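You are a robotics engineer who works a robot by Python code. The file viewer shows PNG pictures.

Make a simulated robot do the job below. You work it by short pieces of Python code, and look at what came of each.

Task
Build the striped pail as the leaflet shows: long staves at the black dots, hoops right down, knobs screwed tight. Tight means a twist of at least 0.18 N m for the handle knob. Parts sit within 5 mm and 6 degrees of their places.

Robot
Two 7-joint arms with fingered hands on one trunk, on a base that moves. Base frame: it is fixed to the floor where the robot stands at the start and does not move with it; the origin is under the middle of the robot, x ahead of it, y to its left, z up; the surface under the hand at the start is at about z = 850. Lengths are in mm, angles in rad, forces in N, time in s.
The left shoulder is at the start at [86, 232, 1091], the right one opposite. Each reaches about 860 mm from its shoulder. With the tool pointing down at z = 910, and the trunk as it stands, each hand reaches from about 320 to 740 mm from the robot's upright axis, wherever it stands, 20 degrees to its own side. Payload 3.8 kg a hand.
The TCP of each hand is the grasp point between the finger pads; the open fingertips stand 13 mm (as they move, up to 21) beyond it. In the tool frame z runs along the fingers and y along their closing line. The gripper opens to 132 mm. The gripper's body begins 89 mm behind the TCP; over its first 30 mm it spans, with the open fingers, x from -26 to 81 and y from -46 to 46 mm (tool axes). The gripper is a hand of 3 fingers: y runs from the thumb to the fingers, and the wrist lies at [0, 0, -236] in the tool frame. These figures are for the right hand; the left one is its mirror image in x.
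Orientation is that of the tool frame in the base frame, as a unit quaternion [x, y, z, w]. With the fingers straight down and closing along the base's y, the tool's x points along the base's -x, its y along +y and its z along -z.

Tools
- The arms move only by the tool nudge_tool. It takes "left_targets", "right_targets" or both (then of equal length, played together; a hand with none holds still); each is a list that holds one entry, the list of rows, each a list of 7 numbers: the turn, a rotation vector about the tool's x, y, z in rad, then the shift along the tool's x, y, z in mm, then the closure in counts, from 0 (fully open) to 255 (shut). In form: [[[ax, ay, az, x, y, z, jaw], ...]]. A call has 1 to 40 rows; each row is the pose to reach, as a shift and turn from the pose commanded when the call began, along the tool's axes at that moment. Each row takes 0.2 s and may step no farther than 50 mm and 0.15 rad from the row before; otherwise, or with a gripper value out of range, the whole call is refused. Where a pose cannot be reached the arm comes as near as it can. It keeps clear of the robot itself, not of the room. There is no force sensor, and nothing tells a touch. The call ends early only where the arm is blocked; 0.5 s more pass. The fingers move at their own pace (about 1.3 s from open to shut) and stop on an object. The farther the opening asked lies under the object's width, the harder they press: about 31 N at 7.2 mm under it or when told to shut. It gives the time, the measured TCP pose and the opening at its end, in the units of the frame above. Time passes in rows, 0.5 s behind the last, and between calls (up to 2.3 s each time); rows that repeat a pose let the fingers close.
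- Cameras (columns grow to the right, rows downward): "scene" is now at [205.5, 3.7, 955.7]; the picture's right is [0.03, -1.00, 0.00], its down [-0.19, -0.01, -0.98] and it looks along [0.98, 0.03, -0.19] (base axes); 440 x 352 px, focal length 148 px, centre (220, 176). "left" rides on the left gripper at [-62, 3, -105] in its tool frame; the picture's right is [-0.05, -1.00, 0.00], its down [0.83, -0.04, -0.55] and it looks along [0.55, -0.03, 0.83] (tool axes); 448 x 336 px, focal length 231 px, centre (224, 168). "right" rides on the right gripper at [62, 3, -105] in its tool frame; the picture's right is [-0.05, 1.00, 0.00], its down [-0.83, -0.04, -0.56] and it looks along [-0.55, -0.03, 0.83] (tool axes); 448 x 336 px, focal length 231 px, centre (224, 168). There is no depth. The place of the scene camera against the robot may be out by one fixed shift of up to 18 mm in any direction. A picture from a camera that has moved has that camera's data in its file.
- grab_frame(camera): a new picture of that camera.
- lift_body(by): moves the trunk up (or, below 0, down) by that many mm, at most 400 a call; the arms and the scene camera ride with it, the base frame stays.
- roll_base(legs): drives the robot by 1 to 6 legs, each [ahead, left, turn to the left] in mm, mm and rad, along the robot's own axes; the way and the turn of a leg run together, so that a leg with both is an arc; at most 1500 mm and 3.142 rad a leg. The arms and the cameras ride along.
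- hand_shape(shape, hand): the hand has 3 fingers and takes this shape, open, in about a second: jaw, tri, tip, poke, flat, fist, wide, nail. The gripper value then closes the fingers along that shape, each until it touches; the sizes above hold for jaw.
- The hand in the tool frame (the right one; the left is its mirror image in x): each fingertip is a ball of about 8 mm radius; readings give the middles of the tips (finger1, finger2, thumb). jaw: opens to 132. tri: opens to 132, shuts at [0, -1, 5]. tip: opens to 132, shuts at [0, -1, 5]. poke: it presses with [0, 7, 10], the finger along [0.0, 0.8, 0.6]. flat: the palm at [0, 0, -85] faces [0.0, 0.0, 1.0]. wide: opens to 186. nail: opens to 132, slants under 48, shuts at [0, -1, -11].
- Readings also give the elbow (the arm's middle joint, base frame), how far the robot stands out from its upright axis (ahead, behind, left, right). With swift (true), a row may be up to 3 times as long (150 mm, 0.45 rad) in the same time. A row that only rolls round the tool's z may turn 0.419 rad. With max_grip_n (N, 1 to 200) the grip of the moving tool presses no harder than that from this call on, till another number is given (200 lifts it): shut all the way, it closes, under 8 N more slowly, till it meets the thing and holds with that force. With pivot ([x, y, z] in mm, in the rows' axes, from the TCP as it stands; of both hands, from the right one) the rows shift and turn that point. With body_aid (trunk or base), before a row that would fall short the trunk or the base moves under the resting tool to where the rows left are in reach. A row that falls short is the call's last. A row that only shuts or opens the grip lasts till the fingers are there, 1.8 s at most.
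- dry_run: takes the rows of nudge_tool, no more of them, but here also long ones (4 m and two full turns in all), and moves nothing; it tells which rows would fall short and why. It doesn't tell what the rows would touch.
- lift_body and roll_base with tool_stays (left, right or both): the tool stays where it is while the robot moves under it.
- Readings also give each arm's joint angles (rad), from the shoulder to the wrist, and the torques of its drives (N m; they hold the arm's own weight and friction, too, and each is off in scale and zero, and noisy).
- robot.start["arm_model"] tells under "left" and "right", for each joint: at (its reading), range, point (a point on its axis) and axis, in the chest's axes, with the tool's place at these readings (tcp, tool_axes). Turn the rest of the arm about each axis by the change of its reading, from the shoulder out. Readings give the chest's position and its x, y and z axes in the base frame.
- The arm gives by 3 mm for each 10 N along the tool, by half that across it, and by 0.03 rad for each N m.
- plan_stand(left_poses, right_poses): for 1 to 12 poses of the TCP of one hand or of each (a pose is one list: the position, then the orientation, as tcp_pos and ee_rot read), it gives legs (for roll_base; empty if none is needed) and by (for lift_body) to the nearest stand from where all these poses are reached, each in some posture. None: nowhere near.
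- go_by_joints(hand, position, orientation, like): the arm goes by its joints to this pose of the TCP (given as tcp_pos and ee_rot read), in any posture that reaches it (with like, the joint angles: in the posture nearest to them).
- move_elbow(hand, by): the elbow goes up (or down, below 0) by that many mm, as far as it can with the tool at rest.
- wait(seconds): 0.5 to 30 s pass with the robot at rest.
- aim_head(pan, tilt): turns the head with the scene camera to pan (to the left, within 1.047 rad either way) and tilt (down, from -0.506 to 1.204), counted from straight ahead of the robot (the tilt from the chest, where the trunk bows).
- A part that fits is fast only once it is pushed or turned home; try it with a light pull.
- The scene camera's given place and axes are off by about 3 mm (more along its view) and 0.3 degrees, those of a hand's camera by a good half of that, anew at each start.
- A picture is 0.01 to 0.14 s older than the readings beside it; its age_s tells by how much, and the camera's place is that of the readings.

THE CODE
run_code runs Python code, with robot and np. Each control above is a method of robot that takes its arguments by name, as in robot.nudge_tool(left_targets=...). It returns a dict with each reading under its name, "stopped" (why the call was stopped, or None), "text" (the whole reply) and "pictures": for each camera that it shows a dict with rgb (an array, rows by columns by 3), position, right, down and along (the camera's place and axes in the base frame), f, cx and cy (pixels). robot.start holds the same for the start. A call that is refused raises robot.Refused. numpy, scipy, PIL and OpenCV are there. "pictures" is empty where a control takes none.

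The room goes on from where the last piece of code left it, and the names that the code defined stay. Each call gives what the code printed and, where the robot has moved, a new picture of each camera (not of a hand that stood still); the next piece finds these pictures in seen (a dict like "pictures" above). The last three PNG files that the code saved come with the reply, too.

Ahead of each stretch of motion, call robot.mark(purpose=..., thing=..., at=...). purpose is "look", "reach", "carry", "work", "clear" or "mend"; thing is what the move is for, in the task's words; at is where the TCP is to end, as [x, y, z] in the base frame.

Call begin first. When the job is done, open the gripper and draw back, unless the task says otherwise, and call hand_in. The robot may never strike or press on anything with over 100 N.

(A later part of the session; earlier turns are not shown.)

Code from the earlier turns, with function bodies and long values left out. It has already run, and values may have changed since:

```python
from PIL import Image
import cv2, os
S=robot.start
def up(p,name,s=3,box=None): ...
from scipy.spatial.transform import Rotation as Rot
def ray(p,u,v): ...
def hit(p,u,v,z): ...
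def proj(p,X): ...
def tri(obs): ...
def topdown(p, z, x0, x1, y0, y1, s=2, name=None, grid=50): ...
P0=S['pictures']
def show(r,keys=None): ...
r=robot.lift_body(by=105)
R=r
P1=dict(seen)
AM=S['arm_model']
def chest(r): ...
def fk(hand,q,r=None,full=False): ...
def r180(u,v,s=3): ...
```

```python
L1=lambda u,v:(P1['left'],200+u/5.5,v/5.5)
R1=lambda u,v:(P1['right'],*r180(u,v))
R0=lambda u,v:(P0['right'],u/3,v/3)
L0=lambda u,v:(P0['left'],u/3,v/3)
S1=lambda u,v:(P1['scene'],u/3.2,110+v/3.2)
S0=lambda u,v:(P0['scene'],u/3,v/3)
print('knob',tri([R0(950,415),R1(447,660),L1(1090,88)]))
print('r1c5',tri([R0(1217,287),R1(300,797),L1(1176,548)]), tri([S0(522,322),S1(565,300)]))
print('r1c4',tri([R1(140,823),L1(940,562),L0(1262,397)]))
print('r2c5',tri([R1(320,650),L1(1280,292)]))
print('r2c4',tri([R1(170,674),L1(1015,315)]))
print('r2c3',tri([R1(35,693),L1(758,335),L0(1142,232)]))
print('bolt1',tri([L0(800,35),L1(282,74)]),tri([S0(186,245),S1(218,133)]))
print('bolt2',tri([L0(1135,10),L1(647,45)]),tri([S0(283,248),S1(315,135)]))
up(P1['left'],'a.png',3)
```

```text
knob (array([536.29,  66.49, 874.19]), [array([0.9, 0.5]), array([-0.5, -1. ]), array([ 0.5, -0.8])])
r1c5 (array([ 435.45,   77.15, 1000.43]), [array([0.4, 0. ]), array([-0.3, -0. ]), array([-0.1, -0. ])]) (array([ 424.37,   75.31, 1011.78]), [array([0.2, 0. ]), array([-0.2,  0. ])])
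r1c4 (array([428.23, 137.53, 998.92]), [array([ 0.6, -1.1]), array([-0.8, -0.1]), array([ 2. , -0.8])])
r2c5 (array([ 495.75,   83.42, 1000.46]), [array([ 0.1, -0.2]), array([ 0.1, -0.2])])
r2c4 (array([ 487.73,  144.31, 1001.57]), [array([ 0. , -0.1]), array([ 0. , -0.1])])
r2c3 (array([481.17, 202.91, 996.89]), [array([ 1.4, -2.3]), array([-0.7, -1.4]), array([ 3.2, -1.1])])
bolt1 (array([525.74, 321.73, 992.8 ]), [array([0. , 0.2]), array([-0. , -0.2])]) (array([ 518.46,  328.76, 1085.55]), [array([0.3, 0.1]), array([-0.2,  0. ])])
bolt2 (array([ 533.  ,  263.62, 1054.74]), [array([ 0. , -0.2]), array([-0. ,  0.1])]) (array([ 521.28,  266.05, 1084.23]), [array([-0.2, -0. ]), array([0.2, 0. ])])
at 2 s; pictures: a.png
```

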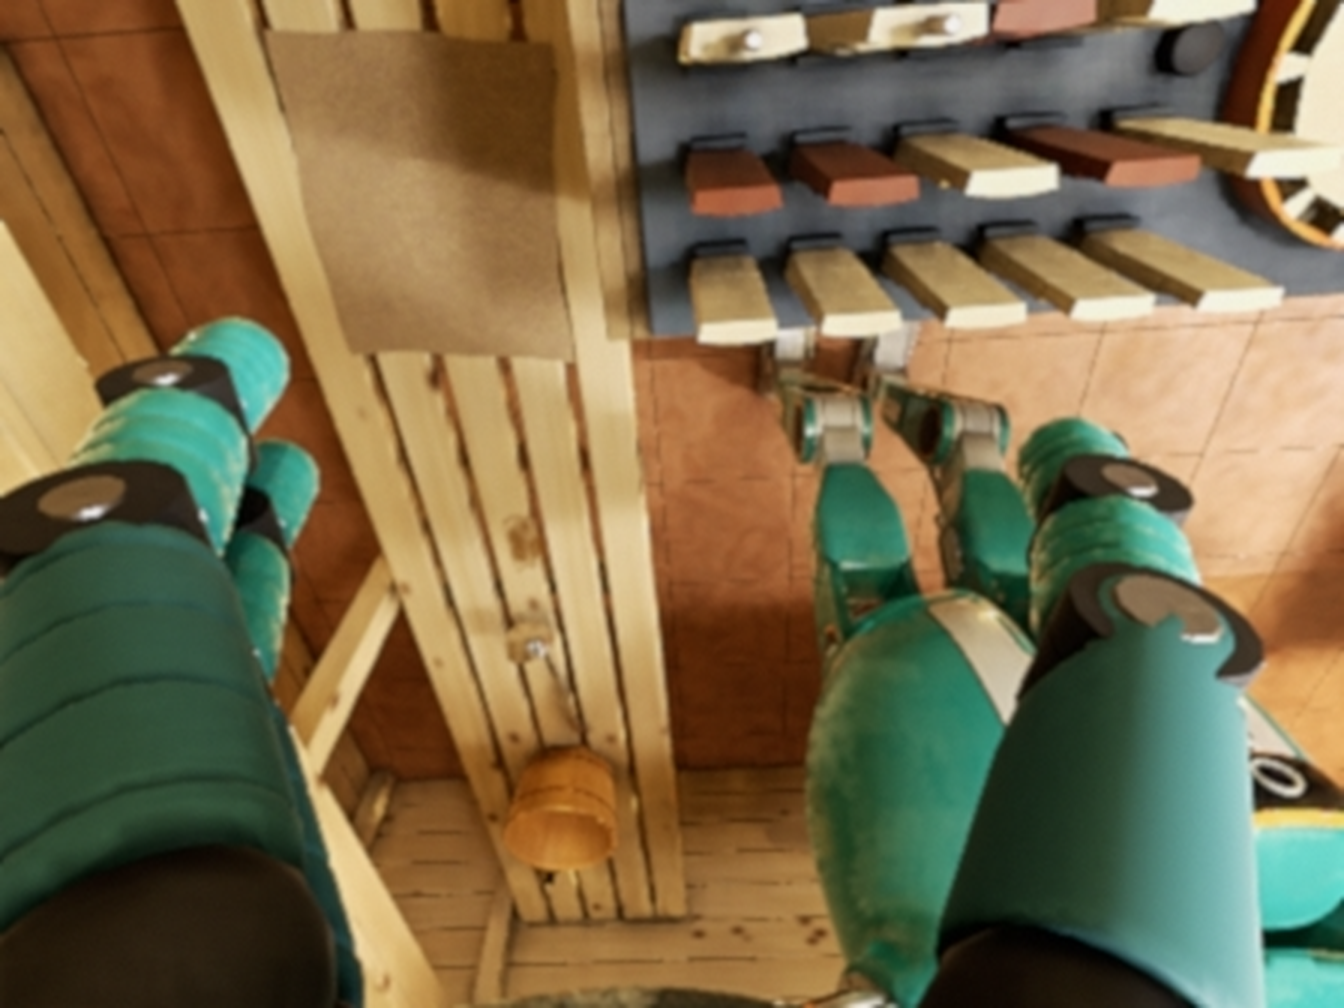

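```python
from scipy.optimize import least_squares
D0=Rot.from_quat([0,1,0,0])
def ori(yaw,pitch=0,roll=0):
    # yaw about base z (deg); pitch>0 tips fingers toward (cos yaw, sin yaw); roll>0 tips fingers toward tool +y
    return Rot.from_euler('z',yaw,degrees=True)*Rot.from_euler('y',-pitch,degrees=True)*Rot.from_euler('x',roll,degrees=True)*D0
def ik(hand,p,Rr,q0,r=None,w=0.02):
    lo,hi=np.array(AM[hand]['range']).T
    Rt=Rr.as_matrix();q0=np.clip(np.array(q0,float),lo+1e-3,hi-1e-3)
    def f(q):
        pp,Rm=fk(hand,q,r)
        return np.r_[(pp-p)/100,Rot.from_matrix(Rm@Rt.T).as_rotvec()*2,w*(q-q0)]
    s=least_squares(f,q0,bounds=(lo,hi),xtol=1e-6,ftol=1e-8)
    pp,Rm=fk(hand,s.x,r)
    return s.x,np.linalg.norm(pp-p),np.degrees(np.linalg.norm(Rot.from_matrix(Rm@Rt.T).as_rotvec()))
def stand(dx,dy,th,base=None):
    base=base or R
    c,C=chest(base);Z=Rot.from_euler('z',th,degrees=True).as_matrix()
    return {'chest position':Z@c+[dx,dy,0],'chest axes':(Z@C).T}
Cb=np.array([545,-67.]);A0=186.8
for st in [(0,0,0),(60,-30,0),(70,-20,6.8),(90,-40,0),(100,-20,0)]:
    rr=stand(*st);print(st)
    q=np.array(R['left_joint angles'])
    for nm,p,yaw in [('long1',(530,325,1040),97),('long1up',(530,325,1180),97),('r1c1',(407,315,990),97),('r1c1up',(407,315,1130),97),('r1c5',(435,77,990),97),('r1c5B',(435,77,990),-83)]+[('slot%d'%k,(*(Cb+92*np.array([np.cos(np.radians(A0+k*360/14)),np.sin(np.radians(A0+k*360/14))])),1040),97+k*360/14) for k in (-7,-3,0,2,3,4)]+[('slotB%d'%k,(*(Cb+92*np.array([np.cos(np.radians(A0+k*360/14)),np.sin(np.radians(A0+k*360/14))])),1040),-83+k*360/14) for k in (4,5,6,7)]:
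        q0=q.copy();q0[6]=np.radians(yaw)-0.8
        qq,e,ea=ik('left',np.array(p),ori(yaw),q0,rr,0.003)
        print('  ',nm,qq,round(e,1),round(ea,1))
```

```text
(0, 0, 0)
   long1 [ 1.63  1.19 -1.3   1.38 -1.4   1.63  0.67] 0.0 0.0
   long1up [ 1.88  1.13 -1.26  1.14 -1.35  1.91  0.58] 0.0 0.0
   r1c1 [ 1.53  1.49 -1.34  1.98 -1.4   1.44  0.95] 0.0 0.0
   r1c1up [ 1.77  1.49 -1.22  1.84 -1.2   1.76  0.91] 0.0 0.0
   r1c5 [ 1.67  0.82 -1.3   1.77 -1.46  1.54  1.42] 0.0 0.0
   r1c5B [ 1.67  0.82 -1.3   1.77 -1.46  1.54 -1.72] 0.0 0.0
   slot-7 [ 1.95  0.04 -1.61  0.19 -1.17  1.5  -2.48] 23.7 8.0
   slot-3 [ 1.82  0.57 -1.31  1.25 -1.4   1.62 -0.16] 0.0 0.0
   slot0 [ 1.89  0.38 -1.31  1.27 -1.38  1.6   1.41] 0.0 0.0
   slot2 [ 1.98  0.03 -1.33  0.61 -1.38  1.64  2.01] 0.0 0.0
   slot3 [ 2.04 -0.15 -1.58  0.19 -1.13  1.58  2.22] 10.2 3.5
   slot4 [ 2.02 -0.11 -1.6   0.19 -1.13  1.51  2.62] 22.6 7.6
   slotB4 [ 2.02 -0.11 -1.6   0.19 -1.13  1.51 -0.52] 22.6 7.6
   slotB5 [ 1.99 -0.06 -1.6   0.19 -1.16  1.46 -0.12] 29.5 10.0
   slotB6 [ 1.97 -0.01 -1.61  0.19 -1.16  1.46  0.27] 29.9 10.1
   slotB7 [ 1.95  0.04 -1.61  0.19 -1.17  1.5   0.66] 23.7 8.0
(60, -30, 0)
   long1 [ 1.59  1.41 -1.3   1.65 -1.35  1.59  0.71] 0.0 0.0
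   long1up [ 1.84  1.36 -1.22  1.43 -1.28  1.91  0.66] 0.0 0.0
   r1c1 [ 1.55  1.7  -1.41  2.18 -1.38  1.38  0.92] 0.0 0.0
   r1c1up [ 1.79  1.71 -1.24  2.03 -1.13  1.73  0.89] 0.0 0.0
   r1c5 [ 1.64  0.97 -1.28  2.05 -1.45  1.52  1.56] 0.0 0.0
   r1c5B [ 1.64  0.97 -1.28  2.05 -1.45  1.52 -1.59] 0.0 0.0
   slot-7 [ 1.9   0.21 -1.35  0.55 -1.41  1.65 -2.29] 0.0 0.0
   slot-3 [ 1.78  0.74 -1.29  1.61 -1.38  1.61  0.03] 0.0 0.0
   slot0 [ 1.87  0.52 -1.29  1.63 -1.36  1.58  1.62] 0.0 0.0
   slot2 [ 1.92  0.28 -1.31  1.21 -1.37  1.6   2.35] 0.0 0.0
   slot3 [ 1.94  0.17 -1.32  0.92 -1.38  1.62  2.62] 0.0 0.0
   slot4 [ 1.96  0.05 -1.33  0.58 -1.39  1.64  2.85] 0.0 0.0
   slotB4 [ 1.96  0.05 -1.33  0.58 -1.39  1.64 -0.29] 0.0 0.0
   slotB5 [ 2.   -0.07 -1.51  0.19 -1.23  1.65 -0.11] 1.8 0.6
   slotB6 [ 1.97 -0.01 -1.52  0.19 -1.24  1.65  0.27] 2.0 0.7
   slotB7 [ 1.9   0.21 -1.35  0.54 -1.41  1.65  0.85] 0.0 0.0
(70, -20, 6.8)
   long1 [ 1.63  1.22 -1.28  1.57 -1.38  1.62  0.71] 0.0 0.0
   long1up [ 1.87  1.18 -1.22  1.35 -1.29  1.9   0.65] 0.0 0.0
   r1c1 [ 1.54  1.51 -1.33  2.13 -1.4   1.43  0.95] 0.0 0.0
   r1c1up [ 1.78  1.52 -1.2   1.98 -1.15  1.74  0.91] 0.0 0.0
   r1c5 [ 1.68  0.8  -1.29  1.97 -1.46  1.53  1.52] 0.0 0.0
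   r1c5B [ 1.68  0.8  -1.29  1.97 -1.46  1.53 -1.62] 0.0 0.0
   slot-7 [ 2.   -0.07 -1.56  0.19 -1.18  1.62 -2.48] 4.7 1.6
   slot-3 [ 1.83  0.58 -1.29  1.51 -1.38  1.61 -0.02] 0.0 0.0
   slot0 [ 1.91  0.37 -1.29  1.52 -1.36  1.57  1.56] 0.0 0.0
   slot2 [ 1.98  0.11 -1.3   1.06 -1.36  1.6   2.26] 0.0 0.0
   slot3 [ 2.01 -0.04 -1.31  0.7  -1.36  1.62  2.5 ] 0.0 0.0
   slot4 [ 2.08 -0.23 -1.54  0.19 -1.13  1.62  2.64] 3.9 1.3
   slotB4 [ 2.08 -0.23 -1.54  0.19 -1.13  1.62 -0.51] 3.9 1.3
   slotB5 [ 2.06 -0.18 -1.58  0.19 -1.12  1.58 -0.12] 10.6 3.6
   slotB6 [ 2.03 -0.12 -1.59  0.19 -1.14  1.58  0.27] 10.9 3.7
   slotB7 [ 2.   -0.07 -1.56  0.19 -1.18  1.62  0.66] 4.7 1.6
(90, -40, 0)
   long1 [ 1.59  1.51 -1.31  1.77 -1.33  1.56  0.73] 0.0 0.0
   long1up [ 1.83  1.45 -1.21  1.55 -1.24  1.9   0.69] 0.0 0.0
   r1c1 [ 1.57  1.8  -1.45  2.28 -1.38  1.35  0.91] 0.0 0.0
   r1c1up [ 1.82  1.81 -1.26  2.12 -1.1   1.73  0.88] 0.0 0.0
   r1c5 [ 1.63  1.02 -1.27  2.18 -1.45  1.51  1.63] 0.0 0.0
   r1c5B [ 1.63  1.02 -1.27  2.18 -1.45  1.51 -1.51] 0.0 0.0
   slot-7 [ 1.86  0.38 -1.33  0.92 -1.41  1.63 -2.09] 0.0 0.0
   slot-3 [ 1.77  0.81 -1.28  1.76 -1.37  1.59  0.11] 0.0 0.0
   slot0 [ 1.87  0.57 -1.28  1.76 -1.35  1.56  1.72] 0.0 0.0
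   slot2 [ 1.91  0.34 -1.3   1.38 -1.36  1.58  2.46] 0.0 0.0
   slot3 [ 1.93  0.26 -1.31  1.15 -1.37  1.6   2.76] 0.0 0.0
   slot4 [ 2.05  0.22 -1.57  0.93 -1.13  1.49  3.  ] 0.0 0.0
   slotB4 [ 1.93  0.2  -1.32  0.92 -1.38  1.62 -0.1 ] 0.0 0.0
   slotB5 [ 1.92  0.19 -1.33  0.77 -1.39  1.63  0.21] 0.0 0.0
   slotB6 [ 1.9   0.25 -1.34  0.77 -1.4   1.64  0.59] 0.0 0.0
   slotB7 [ 1.86  0.38 -1.33  0.92 -1.41  1.63  1.05] 0.0 0.0
(100, -20, 0)
   long1 [ 1.6   1.5  -1.3   1.83 -1.33  1.56  0.81] 0.0 0.0
   long1up [ 1.84  1.45 -1.2   1.62 -1.21  1.9   0.77] 0.0 0.0
   r1c1 [ 1.57  1.78 -1.43  2.34 -1.38  1.36  1.  ] 0.0 0.0
   r1c1up [ 1.83  1.79 -1.24  2.18 -1.08  1.72  0.96] 0.0 0.0
   r1c5 [ 1.65  0.96 -1.27  2.18 -1.45  1.51  1.7 ] 0.0 0.0
   r1c5B [ 1.65  0.96 -1.27  2.18 -1.45  1.51 -1.45] 0.0 0.0
   slot-7 [ 1.87  0.34 -1.33  0.92 -1.4   1.63 -2.05] 0.0 0.0
   slot-3 [ 1.79  0.76 -1.28  1.76 -1.36  1.59  0.16] 0.0 0.0
   slot0 [ 1.89  0.51 -1.28  1.74 -1.34  1.56  1.75] 0.0 0.0
   slot2 [ 1.93  0.29 -1.3   1.35 -1.36  1.58  2.48] 0.0 0.0
   slot3 [ 1.95  0.2  -1.31  1.11 -1.37  1.6   2.78] 0.0 0.0
   slot4 [ 2.09  0.16 -1.63  0.88 -1.05  1.46  3.  ] 0.0 0.0
   slotB4 [ 1.95  0.15 -1.32  0.88 -1.38  1.62 -0.08] 0.0 0.0
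   slotB5 [ 1.94  0.14 -1.33  0.74 -1.39  1.63  0.23] 0.0 0.0
   slotB6 [ 1.91  0.21 -1.33  0.75 -1.4   1.64  0.61] 0.0 0.0
   slotB7 [ 1.87  0.34 -1.33  0.92 -1.4   1.63  1.09] 0.0 0.0
at 2 s; pictures: none, as the robot has not moved
```

```python
def pose(p,o): return [float(x) for x in list(p)+list(o.as_quat())]
def slotp(k,z,rad=92): 
    a=np.radians(A0+k*360/14);return np.array([*(Cb+rad*np.array([np.cos(a),np.sin(a)])),z])
lp=[pose((530,325,1180),ori(97)),pose((407,315,990),ori(97))]+[pose(slotp(k,1060),ori(-83+k*360/14)) for k in (4,5,6,7)]
print(robot.plan_stand(left_poses=lp)['text'])
for x in (700,800,900):
    print(x,robot.plan_stand(left_poses=[pose((x,-15,1000),ori(0))])['text'])
off=np.array([11,2,-11.5])
print('corner',tri([S0(1017,232),S1(1070,62)])[0]+off)
print('table right edge',hit(P1['right'],*r180(1215,445),850),hit(P1['right'],*r180(1340,617),850))
print('wall base',hit(P1['right'],*r180(1225,400),850),hit(P1['right'],*r180(1340,545),850))
print('table back',hit(P1['right'],*r180(340,322),850),hit(P1['right'],*r180(560,295),850))
print('knob2',hit(P1['right'],*r180(27,545),874))
print('handle',hit(P1['right'],*r180(577,309),875),hit(P1['right'],*r180(601,470),875),tri([R1(577,309),R0(783,802)]),tri([R1(601,470),R0(760,634)]))
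```

```text
legs: [[75.0, -75.0, 0.0], [0.0, 0.0, -0.524]]
by: 0.0
700 legs: [[75.0, 0.0, 0.0], [0.0, 0.0, -0.524]]
by: -100.0
800 legs: [[75.0, 0.0, 0.0], [0.0, 0.0, -1.047]]
by: -100.0
900 legs: [[75.0, 0.0, 0.0], [0.0, 0.0, -1.571]]
by: 0.0
corner [ 670.53 -300.7  1132.52]
table right edge [ 697.63 -515.93  850.  ] [ 547.83 -529.7   850.  ]
wall base [ 743.94 -547.24  850.  ] [ 602.88 -562.45  850.  ]
table back [877.72 214.4  850.  ] [904.39  14.79 850.  ]
knob2 [636.3 367.4 874. ]
handle [855.11  -5.31 875.  ] [679.45 -27.3  875.  ] (array([855.18,  -6.06, 874.99]), [array([-0.3,  0. ]), array([ 0.4, -0. ])]) (array([679.31, -27.14, 875.17]), [array([ 0.1, -0. ]), array([-0.1, -0. ])])
at 2 s; pictures: scene
```

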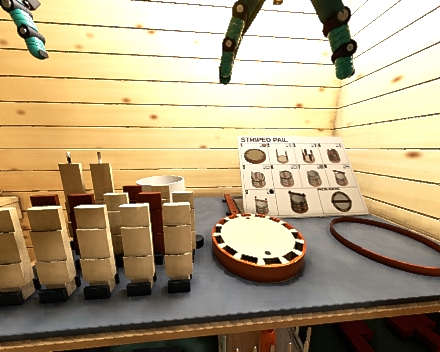

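```python
robot.mark(purpose="reach",thing="staves and pail base",at=[580,265,1225])
R=robot.roll_base(legs=[[75,-18,-0.14]])
show(R)
```

```text
stopped None
clock 3.5
left_tcp_pos [576.2, 263.8, 1229.2]
left_ee_rot [0.07, 0.998, -0.002, 0.002]
left_opening 132.0
left_shape jaw
left_fingertips [[-12.2, 74.2, 4.7], [12.2, 73.6, 5.8], [0.4, -74.5, 3.8]]
left_joint angles [1.934, 1.342, -1.216, 1.361, -1.257, 2.005, -1.038]
left_joint torques [17.48, 1.24, 5.75, -3.43, -0.02, -0.15, -0.02]
left_elbow [355.0, 408.6, 1331.1]
right_tcp_pos [493.7, -149.7, 1185.8]
right_ee_rot [0.069, 0.998, 0.001, 0.001]
right_opening 131.9
right_shape jaw
right_fingertips [[12.0, 73.7, 5.5], [-11.9, 73.5, 4.9], [-0.1, -74.8, 4.3]]
right_joint angles [1.84, 0.726, -0.911, 1.504, 1.803, -2.009, -0.302]
right_joint torques [11.45, 3.11, 6.23, 0.52, 0.18, 0.04, -0.1]
right_elbow [354.5, -377.9, 1290.4]
trunk travel left (down, up) [-480.0, 2.0]
robot x, y, heading [73.1, -20.6, -0.142]
stands out [545.0, 280.0, 532.0, 387.0]
chest position [56.9, -20.2, 1182.2]
chest axes [[0.9818, -0.1384, -0.1303], [0.1395, 0.9902, -0.0004], [0.1291, -0.0178, 0.9915]]
head pan, tilt [0.033, 0.187]
at 3 s; pictures: scene, right, left
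```

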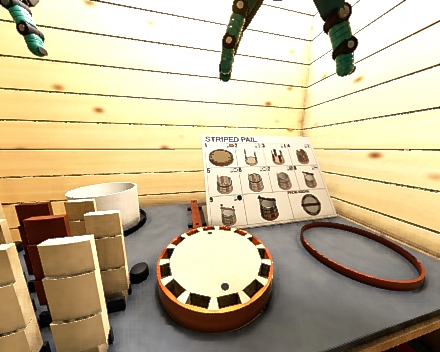

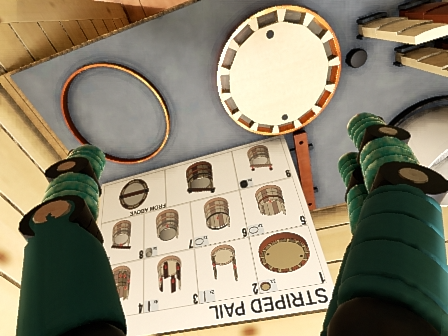

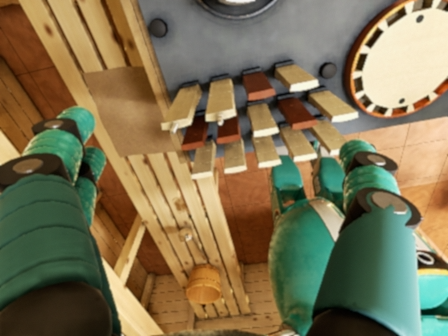

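```python
P2=dict(seen)
up(np.rot90(P2['right']['rgb'],2),'a.png',3)
up(np.rot90(P2['right']['rgb'],2),'b.png',5.5,(100,0,360,200))
up(P2['left'],'c.png',4.4,(130,0,448,200))
```

```text
at 3 s; pictures: a.png, b.png, c.png
```

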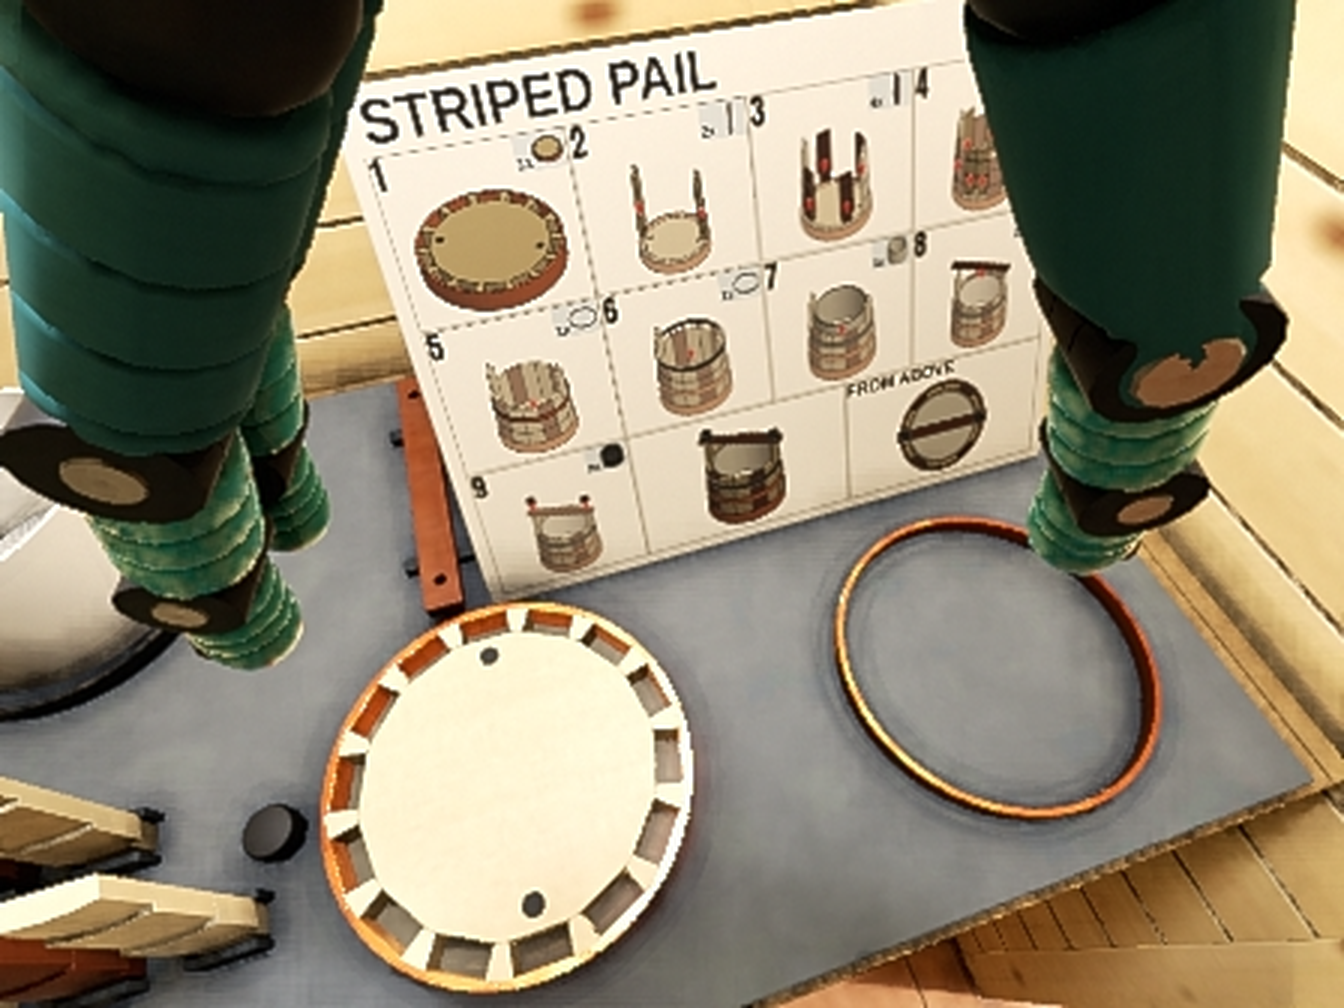

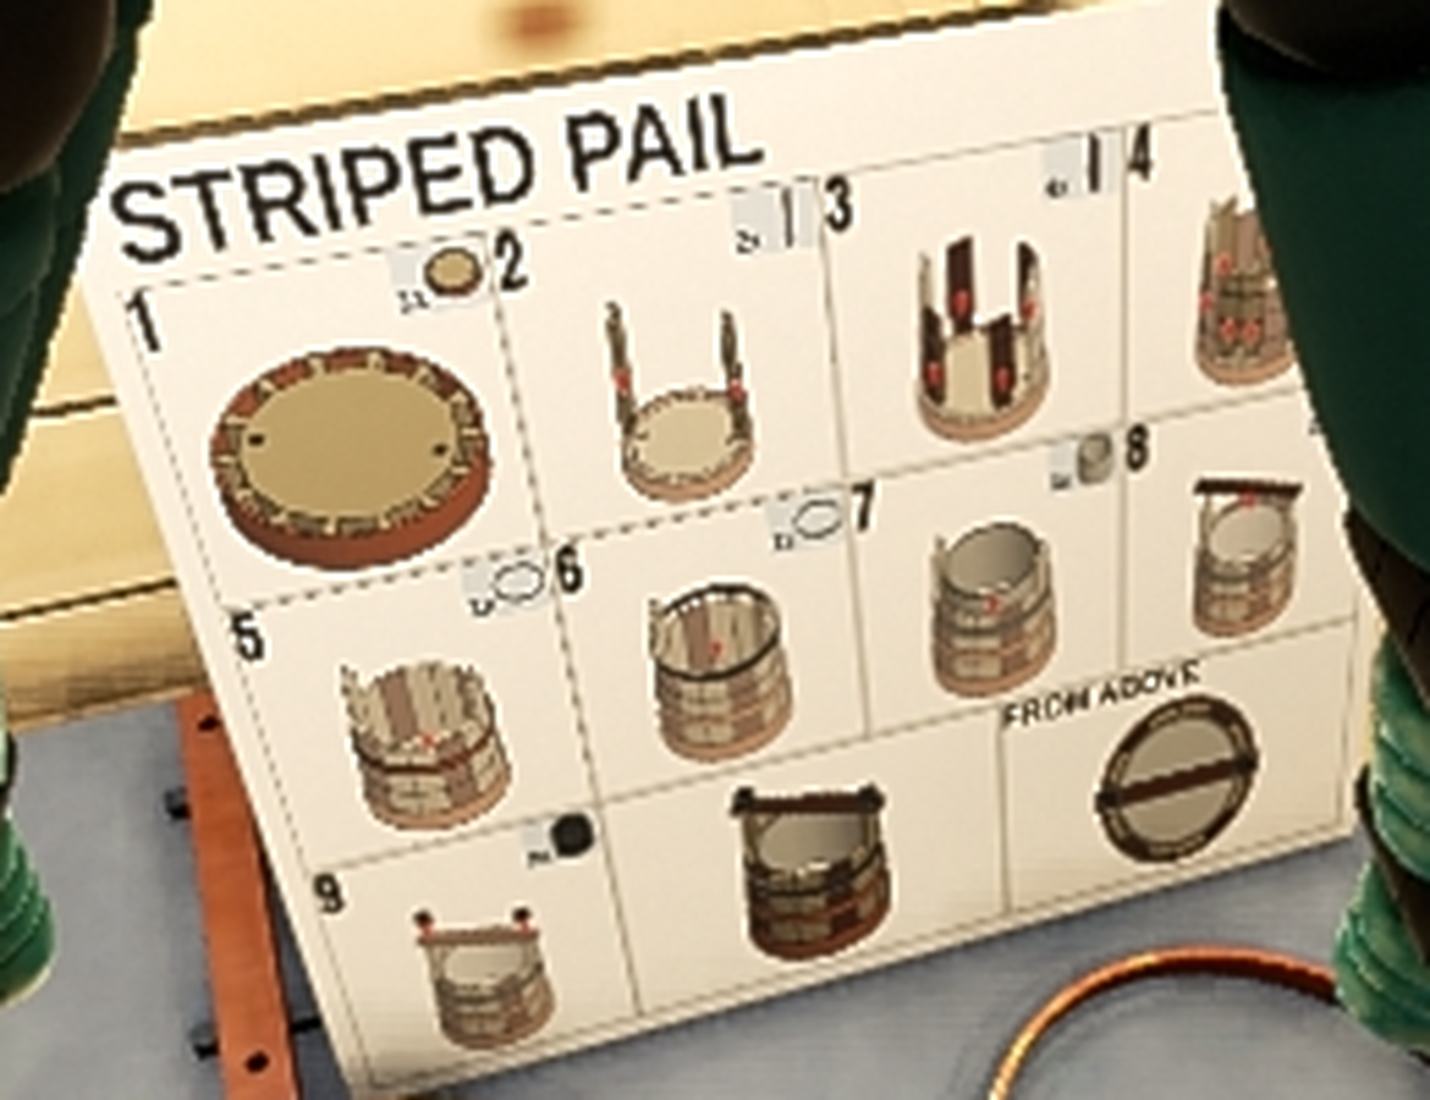

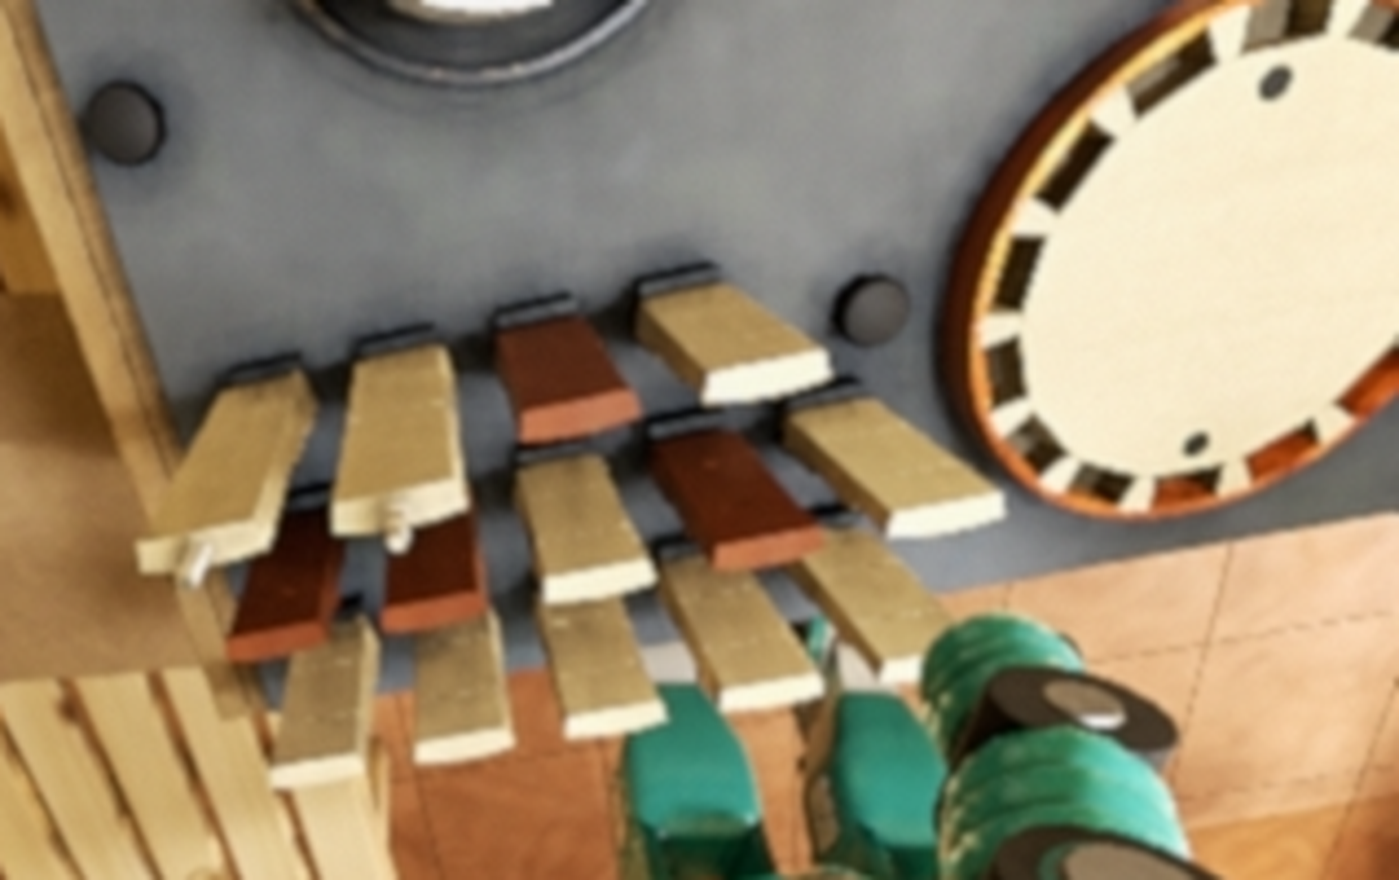

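```python
def blob(p,u,v,rad=7,dark=True):
    g=np.asarray(p['rgb']).astype(float).mean(2)
    u0,v0=int(u),int(v);w=g[v0-rad:v0+rad+1,u0-rad:u0+rad+1]
    yy,xx=np.mgrid[v0-rad:v0+rad+1,u0-rad:u0+rad+1]
    m=(xx+.5-u)**2+(yy+.5-v)**2<=rad**2
    hi,lo=np.percentile(w[m],85),np.percentile(w[m],5)
    W=np.clip((hi-w)/(hi-lo) if dark else (w-lo)/(hi-lo),0,1);W[W<.2]=0;W*=m
    return p,(W*(xx+.5)).sum()/W.sum(),(W*(yy+.5)).sum()/W.sum()
R2=lambda u,v:(P2['right'],*r180(u,v))
L2=lambda u,v:(P2['left'],130+u/4.4,v/4.4)
nd=[blob(*R0(659,317),6),blob(*R1(682,748),5),blob(*R2(533,904),6),blob(*L2(1196,442),4)]
fd=[blob(*R0(704,563),4),blob(*R1(646,538),4),blob(*R2(489,656),4),blob(*L2(1275,81),5)]
print(tri(nd),tri(nd[:3]));print(tri(fd),tri(fd[:3]))
print('knob1',tri([R0(950,411),R1(447,660),R2(270,835),L1(1090,88),L2(876,307)]))
print('knob2',tri([R1(22,547),L2(122,122)]))
print('bolt1',tri([L0(803,33),L1(282,74),L2(192,574)]))
print('bolt2',tri([L0(1137,10),L1(647,45),L2(398,542)]))
print('long1 top',tri([L0(788,33),L1(268,68),L2(205,550)]))
print('long2 top',tri([L1(603,48),L2(400,510)]))
for nm,a,b,c in [('r1c1',(762,422),(252,607),(317,770)),('r1c2',(925,413),(481,592),(464,745)),('r1c3',(1092,404),(708,577),(616,718)),('r1c4',(1262,397),(940,562),(771,692)),('r2c1',(763,257),(251,368),(277,642)),('r2c2',(952,244),(502,350),(434,612)),('r2c3',(1142,232),(758,335),(598,582))]:
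    print(nm,tri([L0(*a),L1(*b),L2(*c)]))
print('r2c4',tri([R1(170,674),L1(1015,315),L2(766,548)]))
print('r2c5',tri([R1(320,650),L1(1280,292),L2(946,514),R2(52,900)]))
for nm,c in [('r3c3',(580,417)),('r3c4',(766,375))]: print(nm,hit(*L2(*c),1000))
```

```text
(array([471.64, -74.98, 889.98]), [array([ 0.3, -1. ]), array([ 0.2, -1.1]), array([0.6, 1. ]), array([ 1.2, -0.7])]) (array([470.83, -75.66, 895.89]), [array([-0.4, -0. ]), array([-0.3, -0.7]), array([0.7, 0.8])])
(array([607.68, -59.19, 891.09]), [array([ 0.4, -0.9]), array([ 0.2, -1.1]), array([0.6, 0.6]), array([ 2.2, -1.4])]) (array([605.42, -60.21, 896.25]), [array([-0.2,  0.1]), array([-0.3, -0.7]), array([0.6, 0.6])])
knob1 (array([535.67,  67.28, 871.8 ]), [array([1. , 0.7]), array([-0.4, -1.8]), array([-0.1,  1.6]), array([-1. , -0.4]), array([1.1, 0.3])])
knob2 (array([632.16, 369.47, 876.12]), [array([ 1.1, -0.6]), array([ 0.6, -1.1])])
bolt1 (array([ 525.28,  331.19, 1067.96]), [array([2.8, 0. ]), array([-1.9,  0. ]), array([ 0.2, -0.1])])
bolt2 (array([ 532.1 ,  271.96, 1073.7 ]), [array([ 3.1, -0.5]), array([-2.2,  0.4]), array([ 0.4, -0.2])])
long1 top (array([ 525.43,  331.38, 1049.8 ]), [array([ 2.8, -0. ]), array([-1.3,  0.9]), array([-0.5, -0.5])])
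long2 top (array([ 532.72,  271.45, 1053.3 ]), [array([-0.4, -0.5]), array([0.4, 0.3])])
r1c1 (array([406.97, 317.37, 998.31]), [array([0.7, 0.3]), array([-0.7, -0.3]), array([ 0.2, -0. ])])
r1c2 (array([414.15, 257.63, 998.88]), [array([1.3, 0.3]), array([-1.3, -0.2]), array([ 0.3, -0.1])])
r1c3 (array([420.99, 197.9 , 998.48]), [array([1.1, 0.1]), array([-1.2, -0.1]), array([0.3, 0. ])])
r1c4 (array([ 428.37,  139.45, 1000.5 ]), [array([ 1.4, -0.4]), array([-1.5,  0.1]), array([0.5, 0.2])])
r2c1 (array([466.33, 324.15, 999.05]), [array([1.3, 0.2]), array([-1. , -0.1]), array([ 0. , -0.1])])
r2c2 (array([ 473.77,  265.01, 1000.22]), [array([1.3, 0.2]), array([-1.3, -0.2]), array([ 0.3, -0. ])])
r2c3 (array([ 480.26,  205.58, 1000.  ]), [array([1.9, 0.5]), array([-2. , -0.3]), array([ 0.5, -0.1])])
r2c4 (array([ 487.96,  145.87, 1000.58]), [array([ 0.7, -0.3]), array([-1.5, -0.5]), array([1.5, 0. ])])
r2c5 (array([495.29,  83.79, 998.03]), [array([-0.4, -1.2]), array([-1.7, -0.1]), array([ 2.1, -0.9]), array([ 2.3, -0.1])])
r3c3 [ 539.28  212.97 1000.  ]
r3c4 [ 547.32  154.09 1000.  ]
at 3 s; pictures: none, as the robot has not moved
```

```python
# commanded state per hand: x,y,z,yaw,pitch,roll,jaw
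CMD={'left':np.array([576.2,263.8,1228.6,-8.1,0,0,0.]),'right':np.array([493.7,-149.7,1186,-8.1,0,0,0.])}
def J(mm): return float(np.clip(255*(1-mm/132.),0,255))
def so(s): return ori(s[3],s[4],s[5])
def path(s0,wps,v=40,w=7.5,blend=1.5,n=None):
    pts=[np.array(s0,float)]+[np.array(x,float) for x in wps]
    t=[0]
    for a,b in zip(pts[:-1],pts[1:]):
        t.append(t[-1]+max(np.linalg.norm(b[:3]-a[:3])/v,np.linalg.norm(b[3:6]-a[3:6])/w,abs(b[6]-a[6])/40,0.3))
    t=np.array(t);pts=np.array(pts);T=t[-1]+blend
    N=n or int(np.ceil(T))
    out=[]
    for i in range(1,N+1):
        tt=T*i/N-np.linspace(0,blend,21)
        out.append([np.interp(tt,t,pts[:,j]).mean() for j in range(7)])
    return np.array(out)
def torows(s0,sts):
    R0_=so(s0);rows=[]
    for s in sts:
        rv=(R0_.inv()*so(s)).as_rotvec();d=R0_.inv().apply(s[:3]-s0[:3])
        rows.append([float(x) for x in (*rv,*d,np.clip(s[6],0,255))])
    return rows
LOG=[]
def report(r):
    for h in ('left','right'):
        s=CMD[h];dp=np.array(r[h+'_tcp_pos'])-s[:3];dr=(Rot.from_quat(r[h+'_ee_rot'])*so(s).inv()).as_rotvec()
        print(h,'cmd',s,'err',dp,'rot(deg)',np.degrees(dr),'open',r[h+'_opening'],'elbow',r[h+'_elbow'])
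        print('    q',r[h+'_joint angles'],'tau',r[h+'_joint torques'])
    print('t',r['clock'],'stopped',r['stopped'])
def play(L=None,Rr=None,dry=False,quiet=False,**kw):
    global R
    n=max(len(x) for x in (L,Rr) if x is not None)
    seq={}
    for h,x in (('left',L),('right',Rr)):
        if x is not None:
            x=np.array(x,float);seq[h]=np.vstack([x,np.repeat(x[-1:],n-len(x),0)])
    if dry:
        r=robot.dry_run(**{h+'_targets':[torows(CMD[h],x[:40])] for h,x in seq.items()});print(n,'rows',r['text']);return r
    for i in range(0,n,40):
        r=robot.nudge_tool(**{h+'_targets':[torows(CMD[h],x[i:i+40])] for h,x in seq.items()},**kw)
        for h,x in seq.items(): CMD[h]=x[i:i+40][-1].copy()
        R=r;LOG.append(({h:CMD[h].copy() for h in CMD},r))
        if r['stopped']: print('STOP',r['text']);break
    if not quiet: report(r)
    return r
def sim(hand,sts,every=3):
    q=np.array(R[hand+'_joint angles'])
    for i,s in enumerate(sts):
        q,e,ea=ik(hand,s[:3],so(s),q,R,0.01)
        if i%every==0 or i==len(sts)-1: print(i,s,q,round(e,1),round(ea,1),fk(hand,q,R,True)[2][3])
a1=tri([R1(620,82),R2(378,175)])[0];a9=tri([R0(697,747),R1(653,385),R2(479,488)])[0];a7=tri([R1(953,212),R2(771,277)])[0]
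nl=np.cross(a9-a1,a7-a1);nl/=np.linalg.norm(nl);nl*=np.sign(nl[2]);print(a1,a9,a7,nl)
def hitplane(p,u,v,o,n):
    d=ray(p,u,v);c=np.array(p['position']);return c+d*((o-c)@n)/(d@n)
c3=hitplane(*R2(835,185),a1,nl);ca=hitplane(*R2(942,425),a1,nl);print(c3,ca)
T=(c3+ca)/2;cam=T+205*nl
o=ori(6.8,29);tcp=cam-o.apply([62,3,-105]);print(tcp,(tcp-a1)@nl)
```

```text
[ 784.75  -56.45 1094.18] [695.31 -68.42 943.8 ] [ 753.69 -259.58 1026.77] [-0.86 -0.04  0.51]
[ 777.78 -300.55 1063.88] [ 699.39 -379.    926.89]
[ 667.55 -338.34 1038.79] 83.11749365199555
at 3 s; pictures: none, as the robot has not moved
```

```python
pr=path(CMD['right'],[[660,-338,1040,6.8,29,0,0]],v=30,w=5)
pl=path(CMD['left'],[[532.5,271.5,1105,-83.2,0,0,J(50)]],v=30,w=7.5)
sim('right',pr);sim('left',pl)
play(pl,pr,dry=True);
```

```text
0 [ 498.82 -155.5  1181.5    -7.64    0.89    0.      0.  ] [ 1.83  0.74 -0.92  1.51  1.78 -2.   -0.32] 0.0 0.0 [ 352.75 -383.22 1287.05]
3 [ 544.84 -207.61 1141.1    -3.52    8.92    0.      0.  ] [ 1.71  0.85 -0.94  1.58  1.6  -1.87 -0.54] 0.0 0.0 [ 338.45 -423.92 1261.18]
6 [ 592.85 -261.97 1098.95    0.78   17.29    0.      0.  ] [ 1.58  0.95 -0.95  1.6   1.44 -1.67 -0.76] 0.0 0.0 [ 317.97 -460.8  1232.72]
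9 [ 640.87 -316.34 1056.8     5.09   25.66    0.      0.  ] [ 1.44  1.03 -0.95  1.55  1.32 -1.42 -0.98] 0.0 0.0 [ 296.69 -487.81 1203.18]
11 [ 660.  -338.  1040.     6.8   29.     0.     0. ] [ 1.39  1.04 -0.95  1.51  1.3  -1.31 -1.07] 0.0 0.0 [ 289.63 -494.92 1191.06]
0 [ 574.82  264.04 1224.71  -10.47    0.      0.      4.99] [ 1.92  1.35 -1.21  1.38 -1.26  2.   -1.07] 0.0 0.0 [ 349.84  409.92 1328.49]
3 [ 562.72  266.17 1190.49  -31.26    0.      0.     48.85] [ 1.84  1.41 -1.19  1.52 -1.24  1.93 -1.39] 0.0 0.0 [ 338.93  429.1  1313.48]
6 [ 550.16  268.39 1154.96  -52.85    0.      0.     94.38] [ 1.75  1.47 -1.17  1.65 -1.24  1.85 -1.72] 0.0 0.0 [ 327.03  445.54 1300.17]
9 [ 537.6   270.6  1119.43  -74.43    0.      0.    139.92] [ 1.66  1.53 -1.16  1.77 -1.26  1.77 -2.07] 0.0 0.0 [ 315.09  459.04 1289.02]
11 [ 532.5   271.5  1105.    -83.2     0.      0.    158.41] [ 1.62  1.54 -1.16  1.81 -1.26  1.73 -2.21] 0.0 0.0 [ 310.38  463.77 1285.04]
12 rows every row is in reach
left fingertips at the last pose, as now bent (base frame): [[609.0, 268.0, 1100.0], [606.0, 291.0, 1100.0], [460.0, 262.0, 1100.0]]
right fingertips at the last pose, as now bent (base frame): [[644.0, -265.0, 1030.0], [665.0, -263.0, 1041.0], [672.0, -412.0, 1036.0]]
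at 3 s; pictures: scene
```

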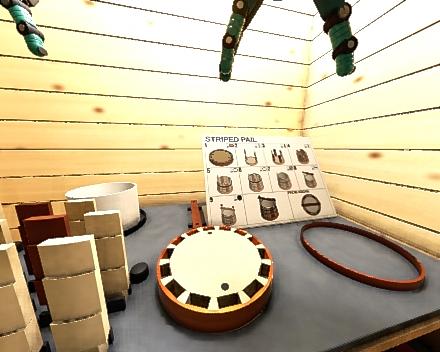

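```python
k0=blob(*S0(1255,317),7);k1=blob(*S1(1323,143),7)
print(tri([k0,k1]),off)
print(hit(*R2(1310,783),850),hit(*R2(1140,550),850))
print(hit(*R2(1340,700),850),hit(*R2(1200,530),850))
up(P2['scene'],'a.png',3)
```

```text
(array([ 668.95, -539.39, 1075.32]), [array([ 0.1, -0. ]), array([-0.2, -0. ])]) [ 11.    2.  -11.5]
[ 449.19 -534.51  850.  ] [ 616.14 -524.18  850.  ]
[ 490.36 -588.55  850.  ] [ 623.31 -577.8   850.  ]
at 3 s; pictures: a.png
```

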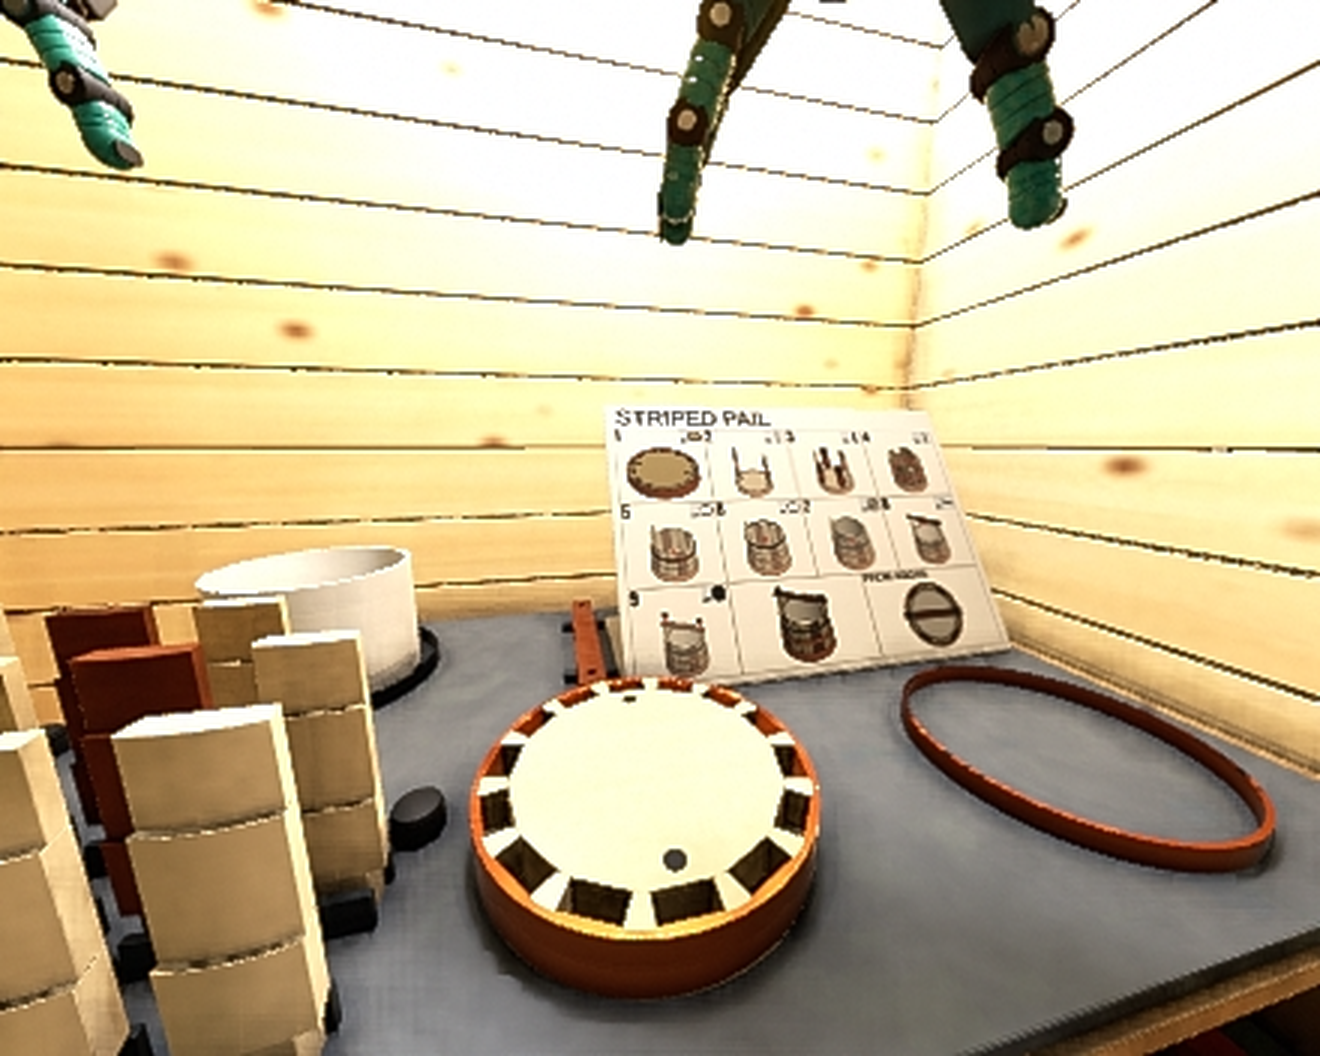

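```python
robot.mark(purpose="look",thing="leaflet",at=[660,-315,1032])
pr=path(CMD['right'],[[660,-315,1032,-16,29,0,0]],v=30,w=5)
r=play(pl,pr)
print(r['stands out'],r['left_fingertips'],r['chest position'])
```

```text
left cmd [ 532.5   271.5  1105.    -83.2     0.      0.    158.41] err [ 2.5 -0.8  0. ] rot(deg) [-0.23 -0.26 -0.15] open 42.9 elbow [305.8, 460.8, 1295.4]
    q [1.688, 1.555, -1.25, 1.81, -1.25, 1.693, -2.227] tau [16.02, 2.85, 6.9, -4.26, 0.13, 0.0, 0.06]
right cmd [ 660. -315. 1032.  -16.   29.    0.    0.] err [ 1.3 -2.  -1.1] rot(deg) [-0.04  0.23  0.18] open 131.9 elbow [316.1, -467.1, 1235.6]
    q [1.606, 0.986, -1.276, 1.534, 1.243, -1.326, -0.49] tau [12.97, 3.89, 7.69, 0.36, -0.09, 0.17, -0.06]
t 6.3 stopped None
[657.0, 280.0, 587.0, 475.0] [[-11.7, 29.2, 4.0], [11.4, 29.1, 4.0], [0.0, -26.5, 2.0]] [57.1, -21.1, 1182.4]
at 6 s; pictures: scene, right, left
```

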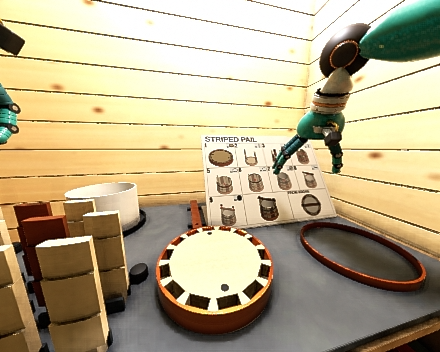

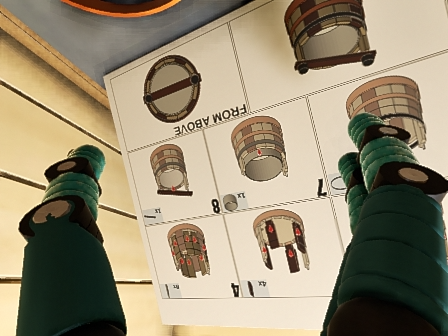

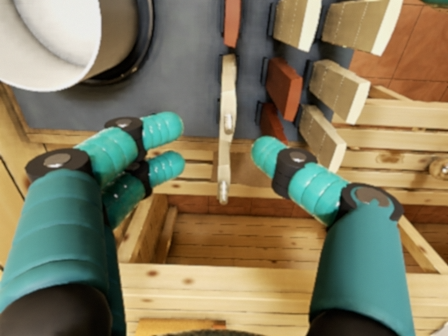

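```python
def grab(c,n=4):
    ps=[robot.grab_frame(camera=c)['pictures'][c] for _ in range(n)]
    p=dict(ps[-1]);p['rgb']=np.mean([np.asarray(x['rgb'],float) for x in ps],0);return p
P3={c:grab(c) for c in ('right','left')}
print(P3['left']['position'],seen['left']['position'])
ex=np.array([0.118,-0.993,0]);nl2=np.array([-0.993*0.866,-0.118*0.866,0.5]);ey=np.cross(ex,nl2);ey*=np.sign(-ey[2])
def planeview(p,o,ex,ey,w,h,s,gam=1):
    uu,vv=np.meshgrid((np.arange(int(w*s))+.5)/s-w/2,(np.arange(int(h*s))+.5)/s-h/2)
    X=o+uu[...,None]*ex+vv[...,None]*ey
    uv=proj(p,X).astype(np.float32)-.5
    im=cv2.remap(np.asarray(p['rgb'],np.float32),uv[...,0],uv[...,1],cv2.INTER_CUBIC)
    return Image.fromarray((np.clip(im/255,0,1)**gam*255).astype(np.uint8))
planeview(P3['right'],c3+45*ex,ex,ey,200,100,7).save('a.png')
planeview(P3['right'],ca,ex,ey,100,100,10,0.6).save('b.png')
up(np.rot90(P3['right']['rgb'],2),'c.png',4,(0,0,360,336))
```

```text
[ 545.3  210.8 1209.6] [ 545.3  210.6 1209.4]
at 7 s; pictures: a.png, b.png, c.png
```

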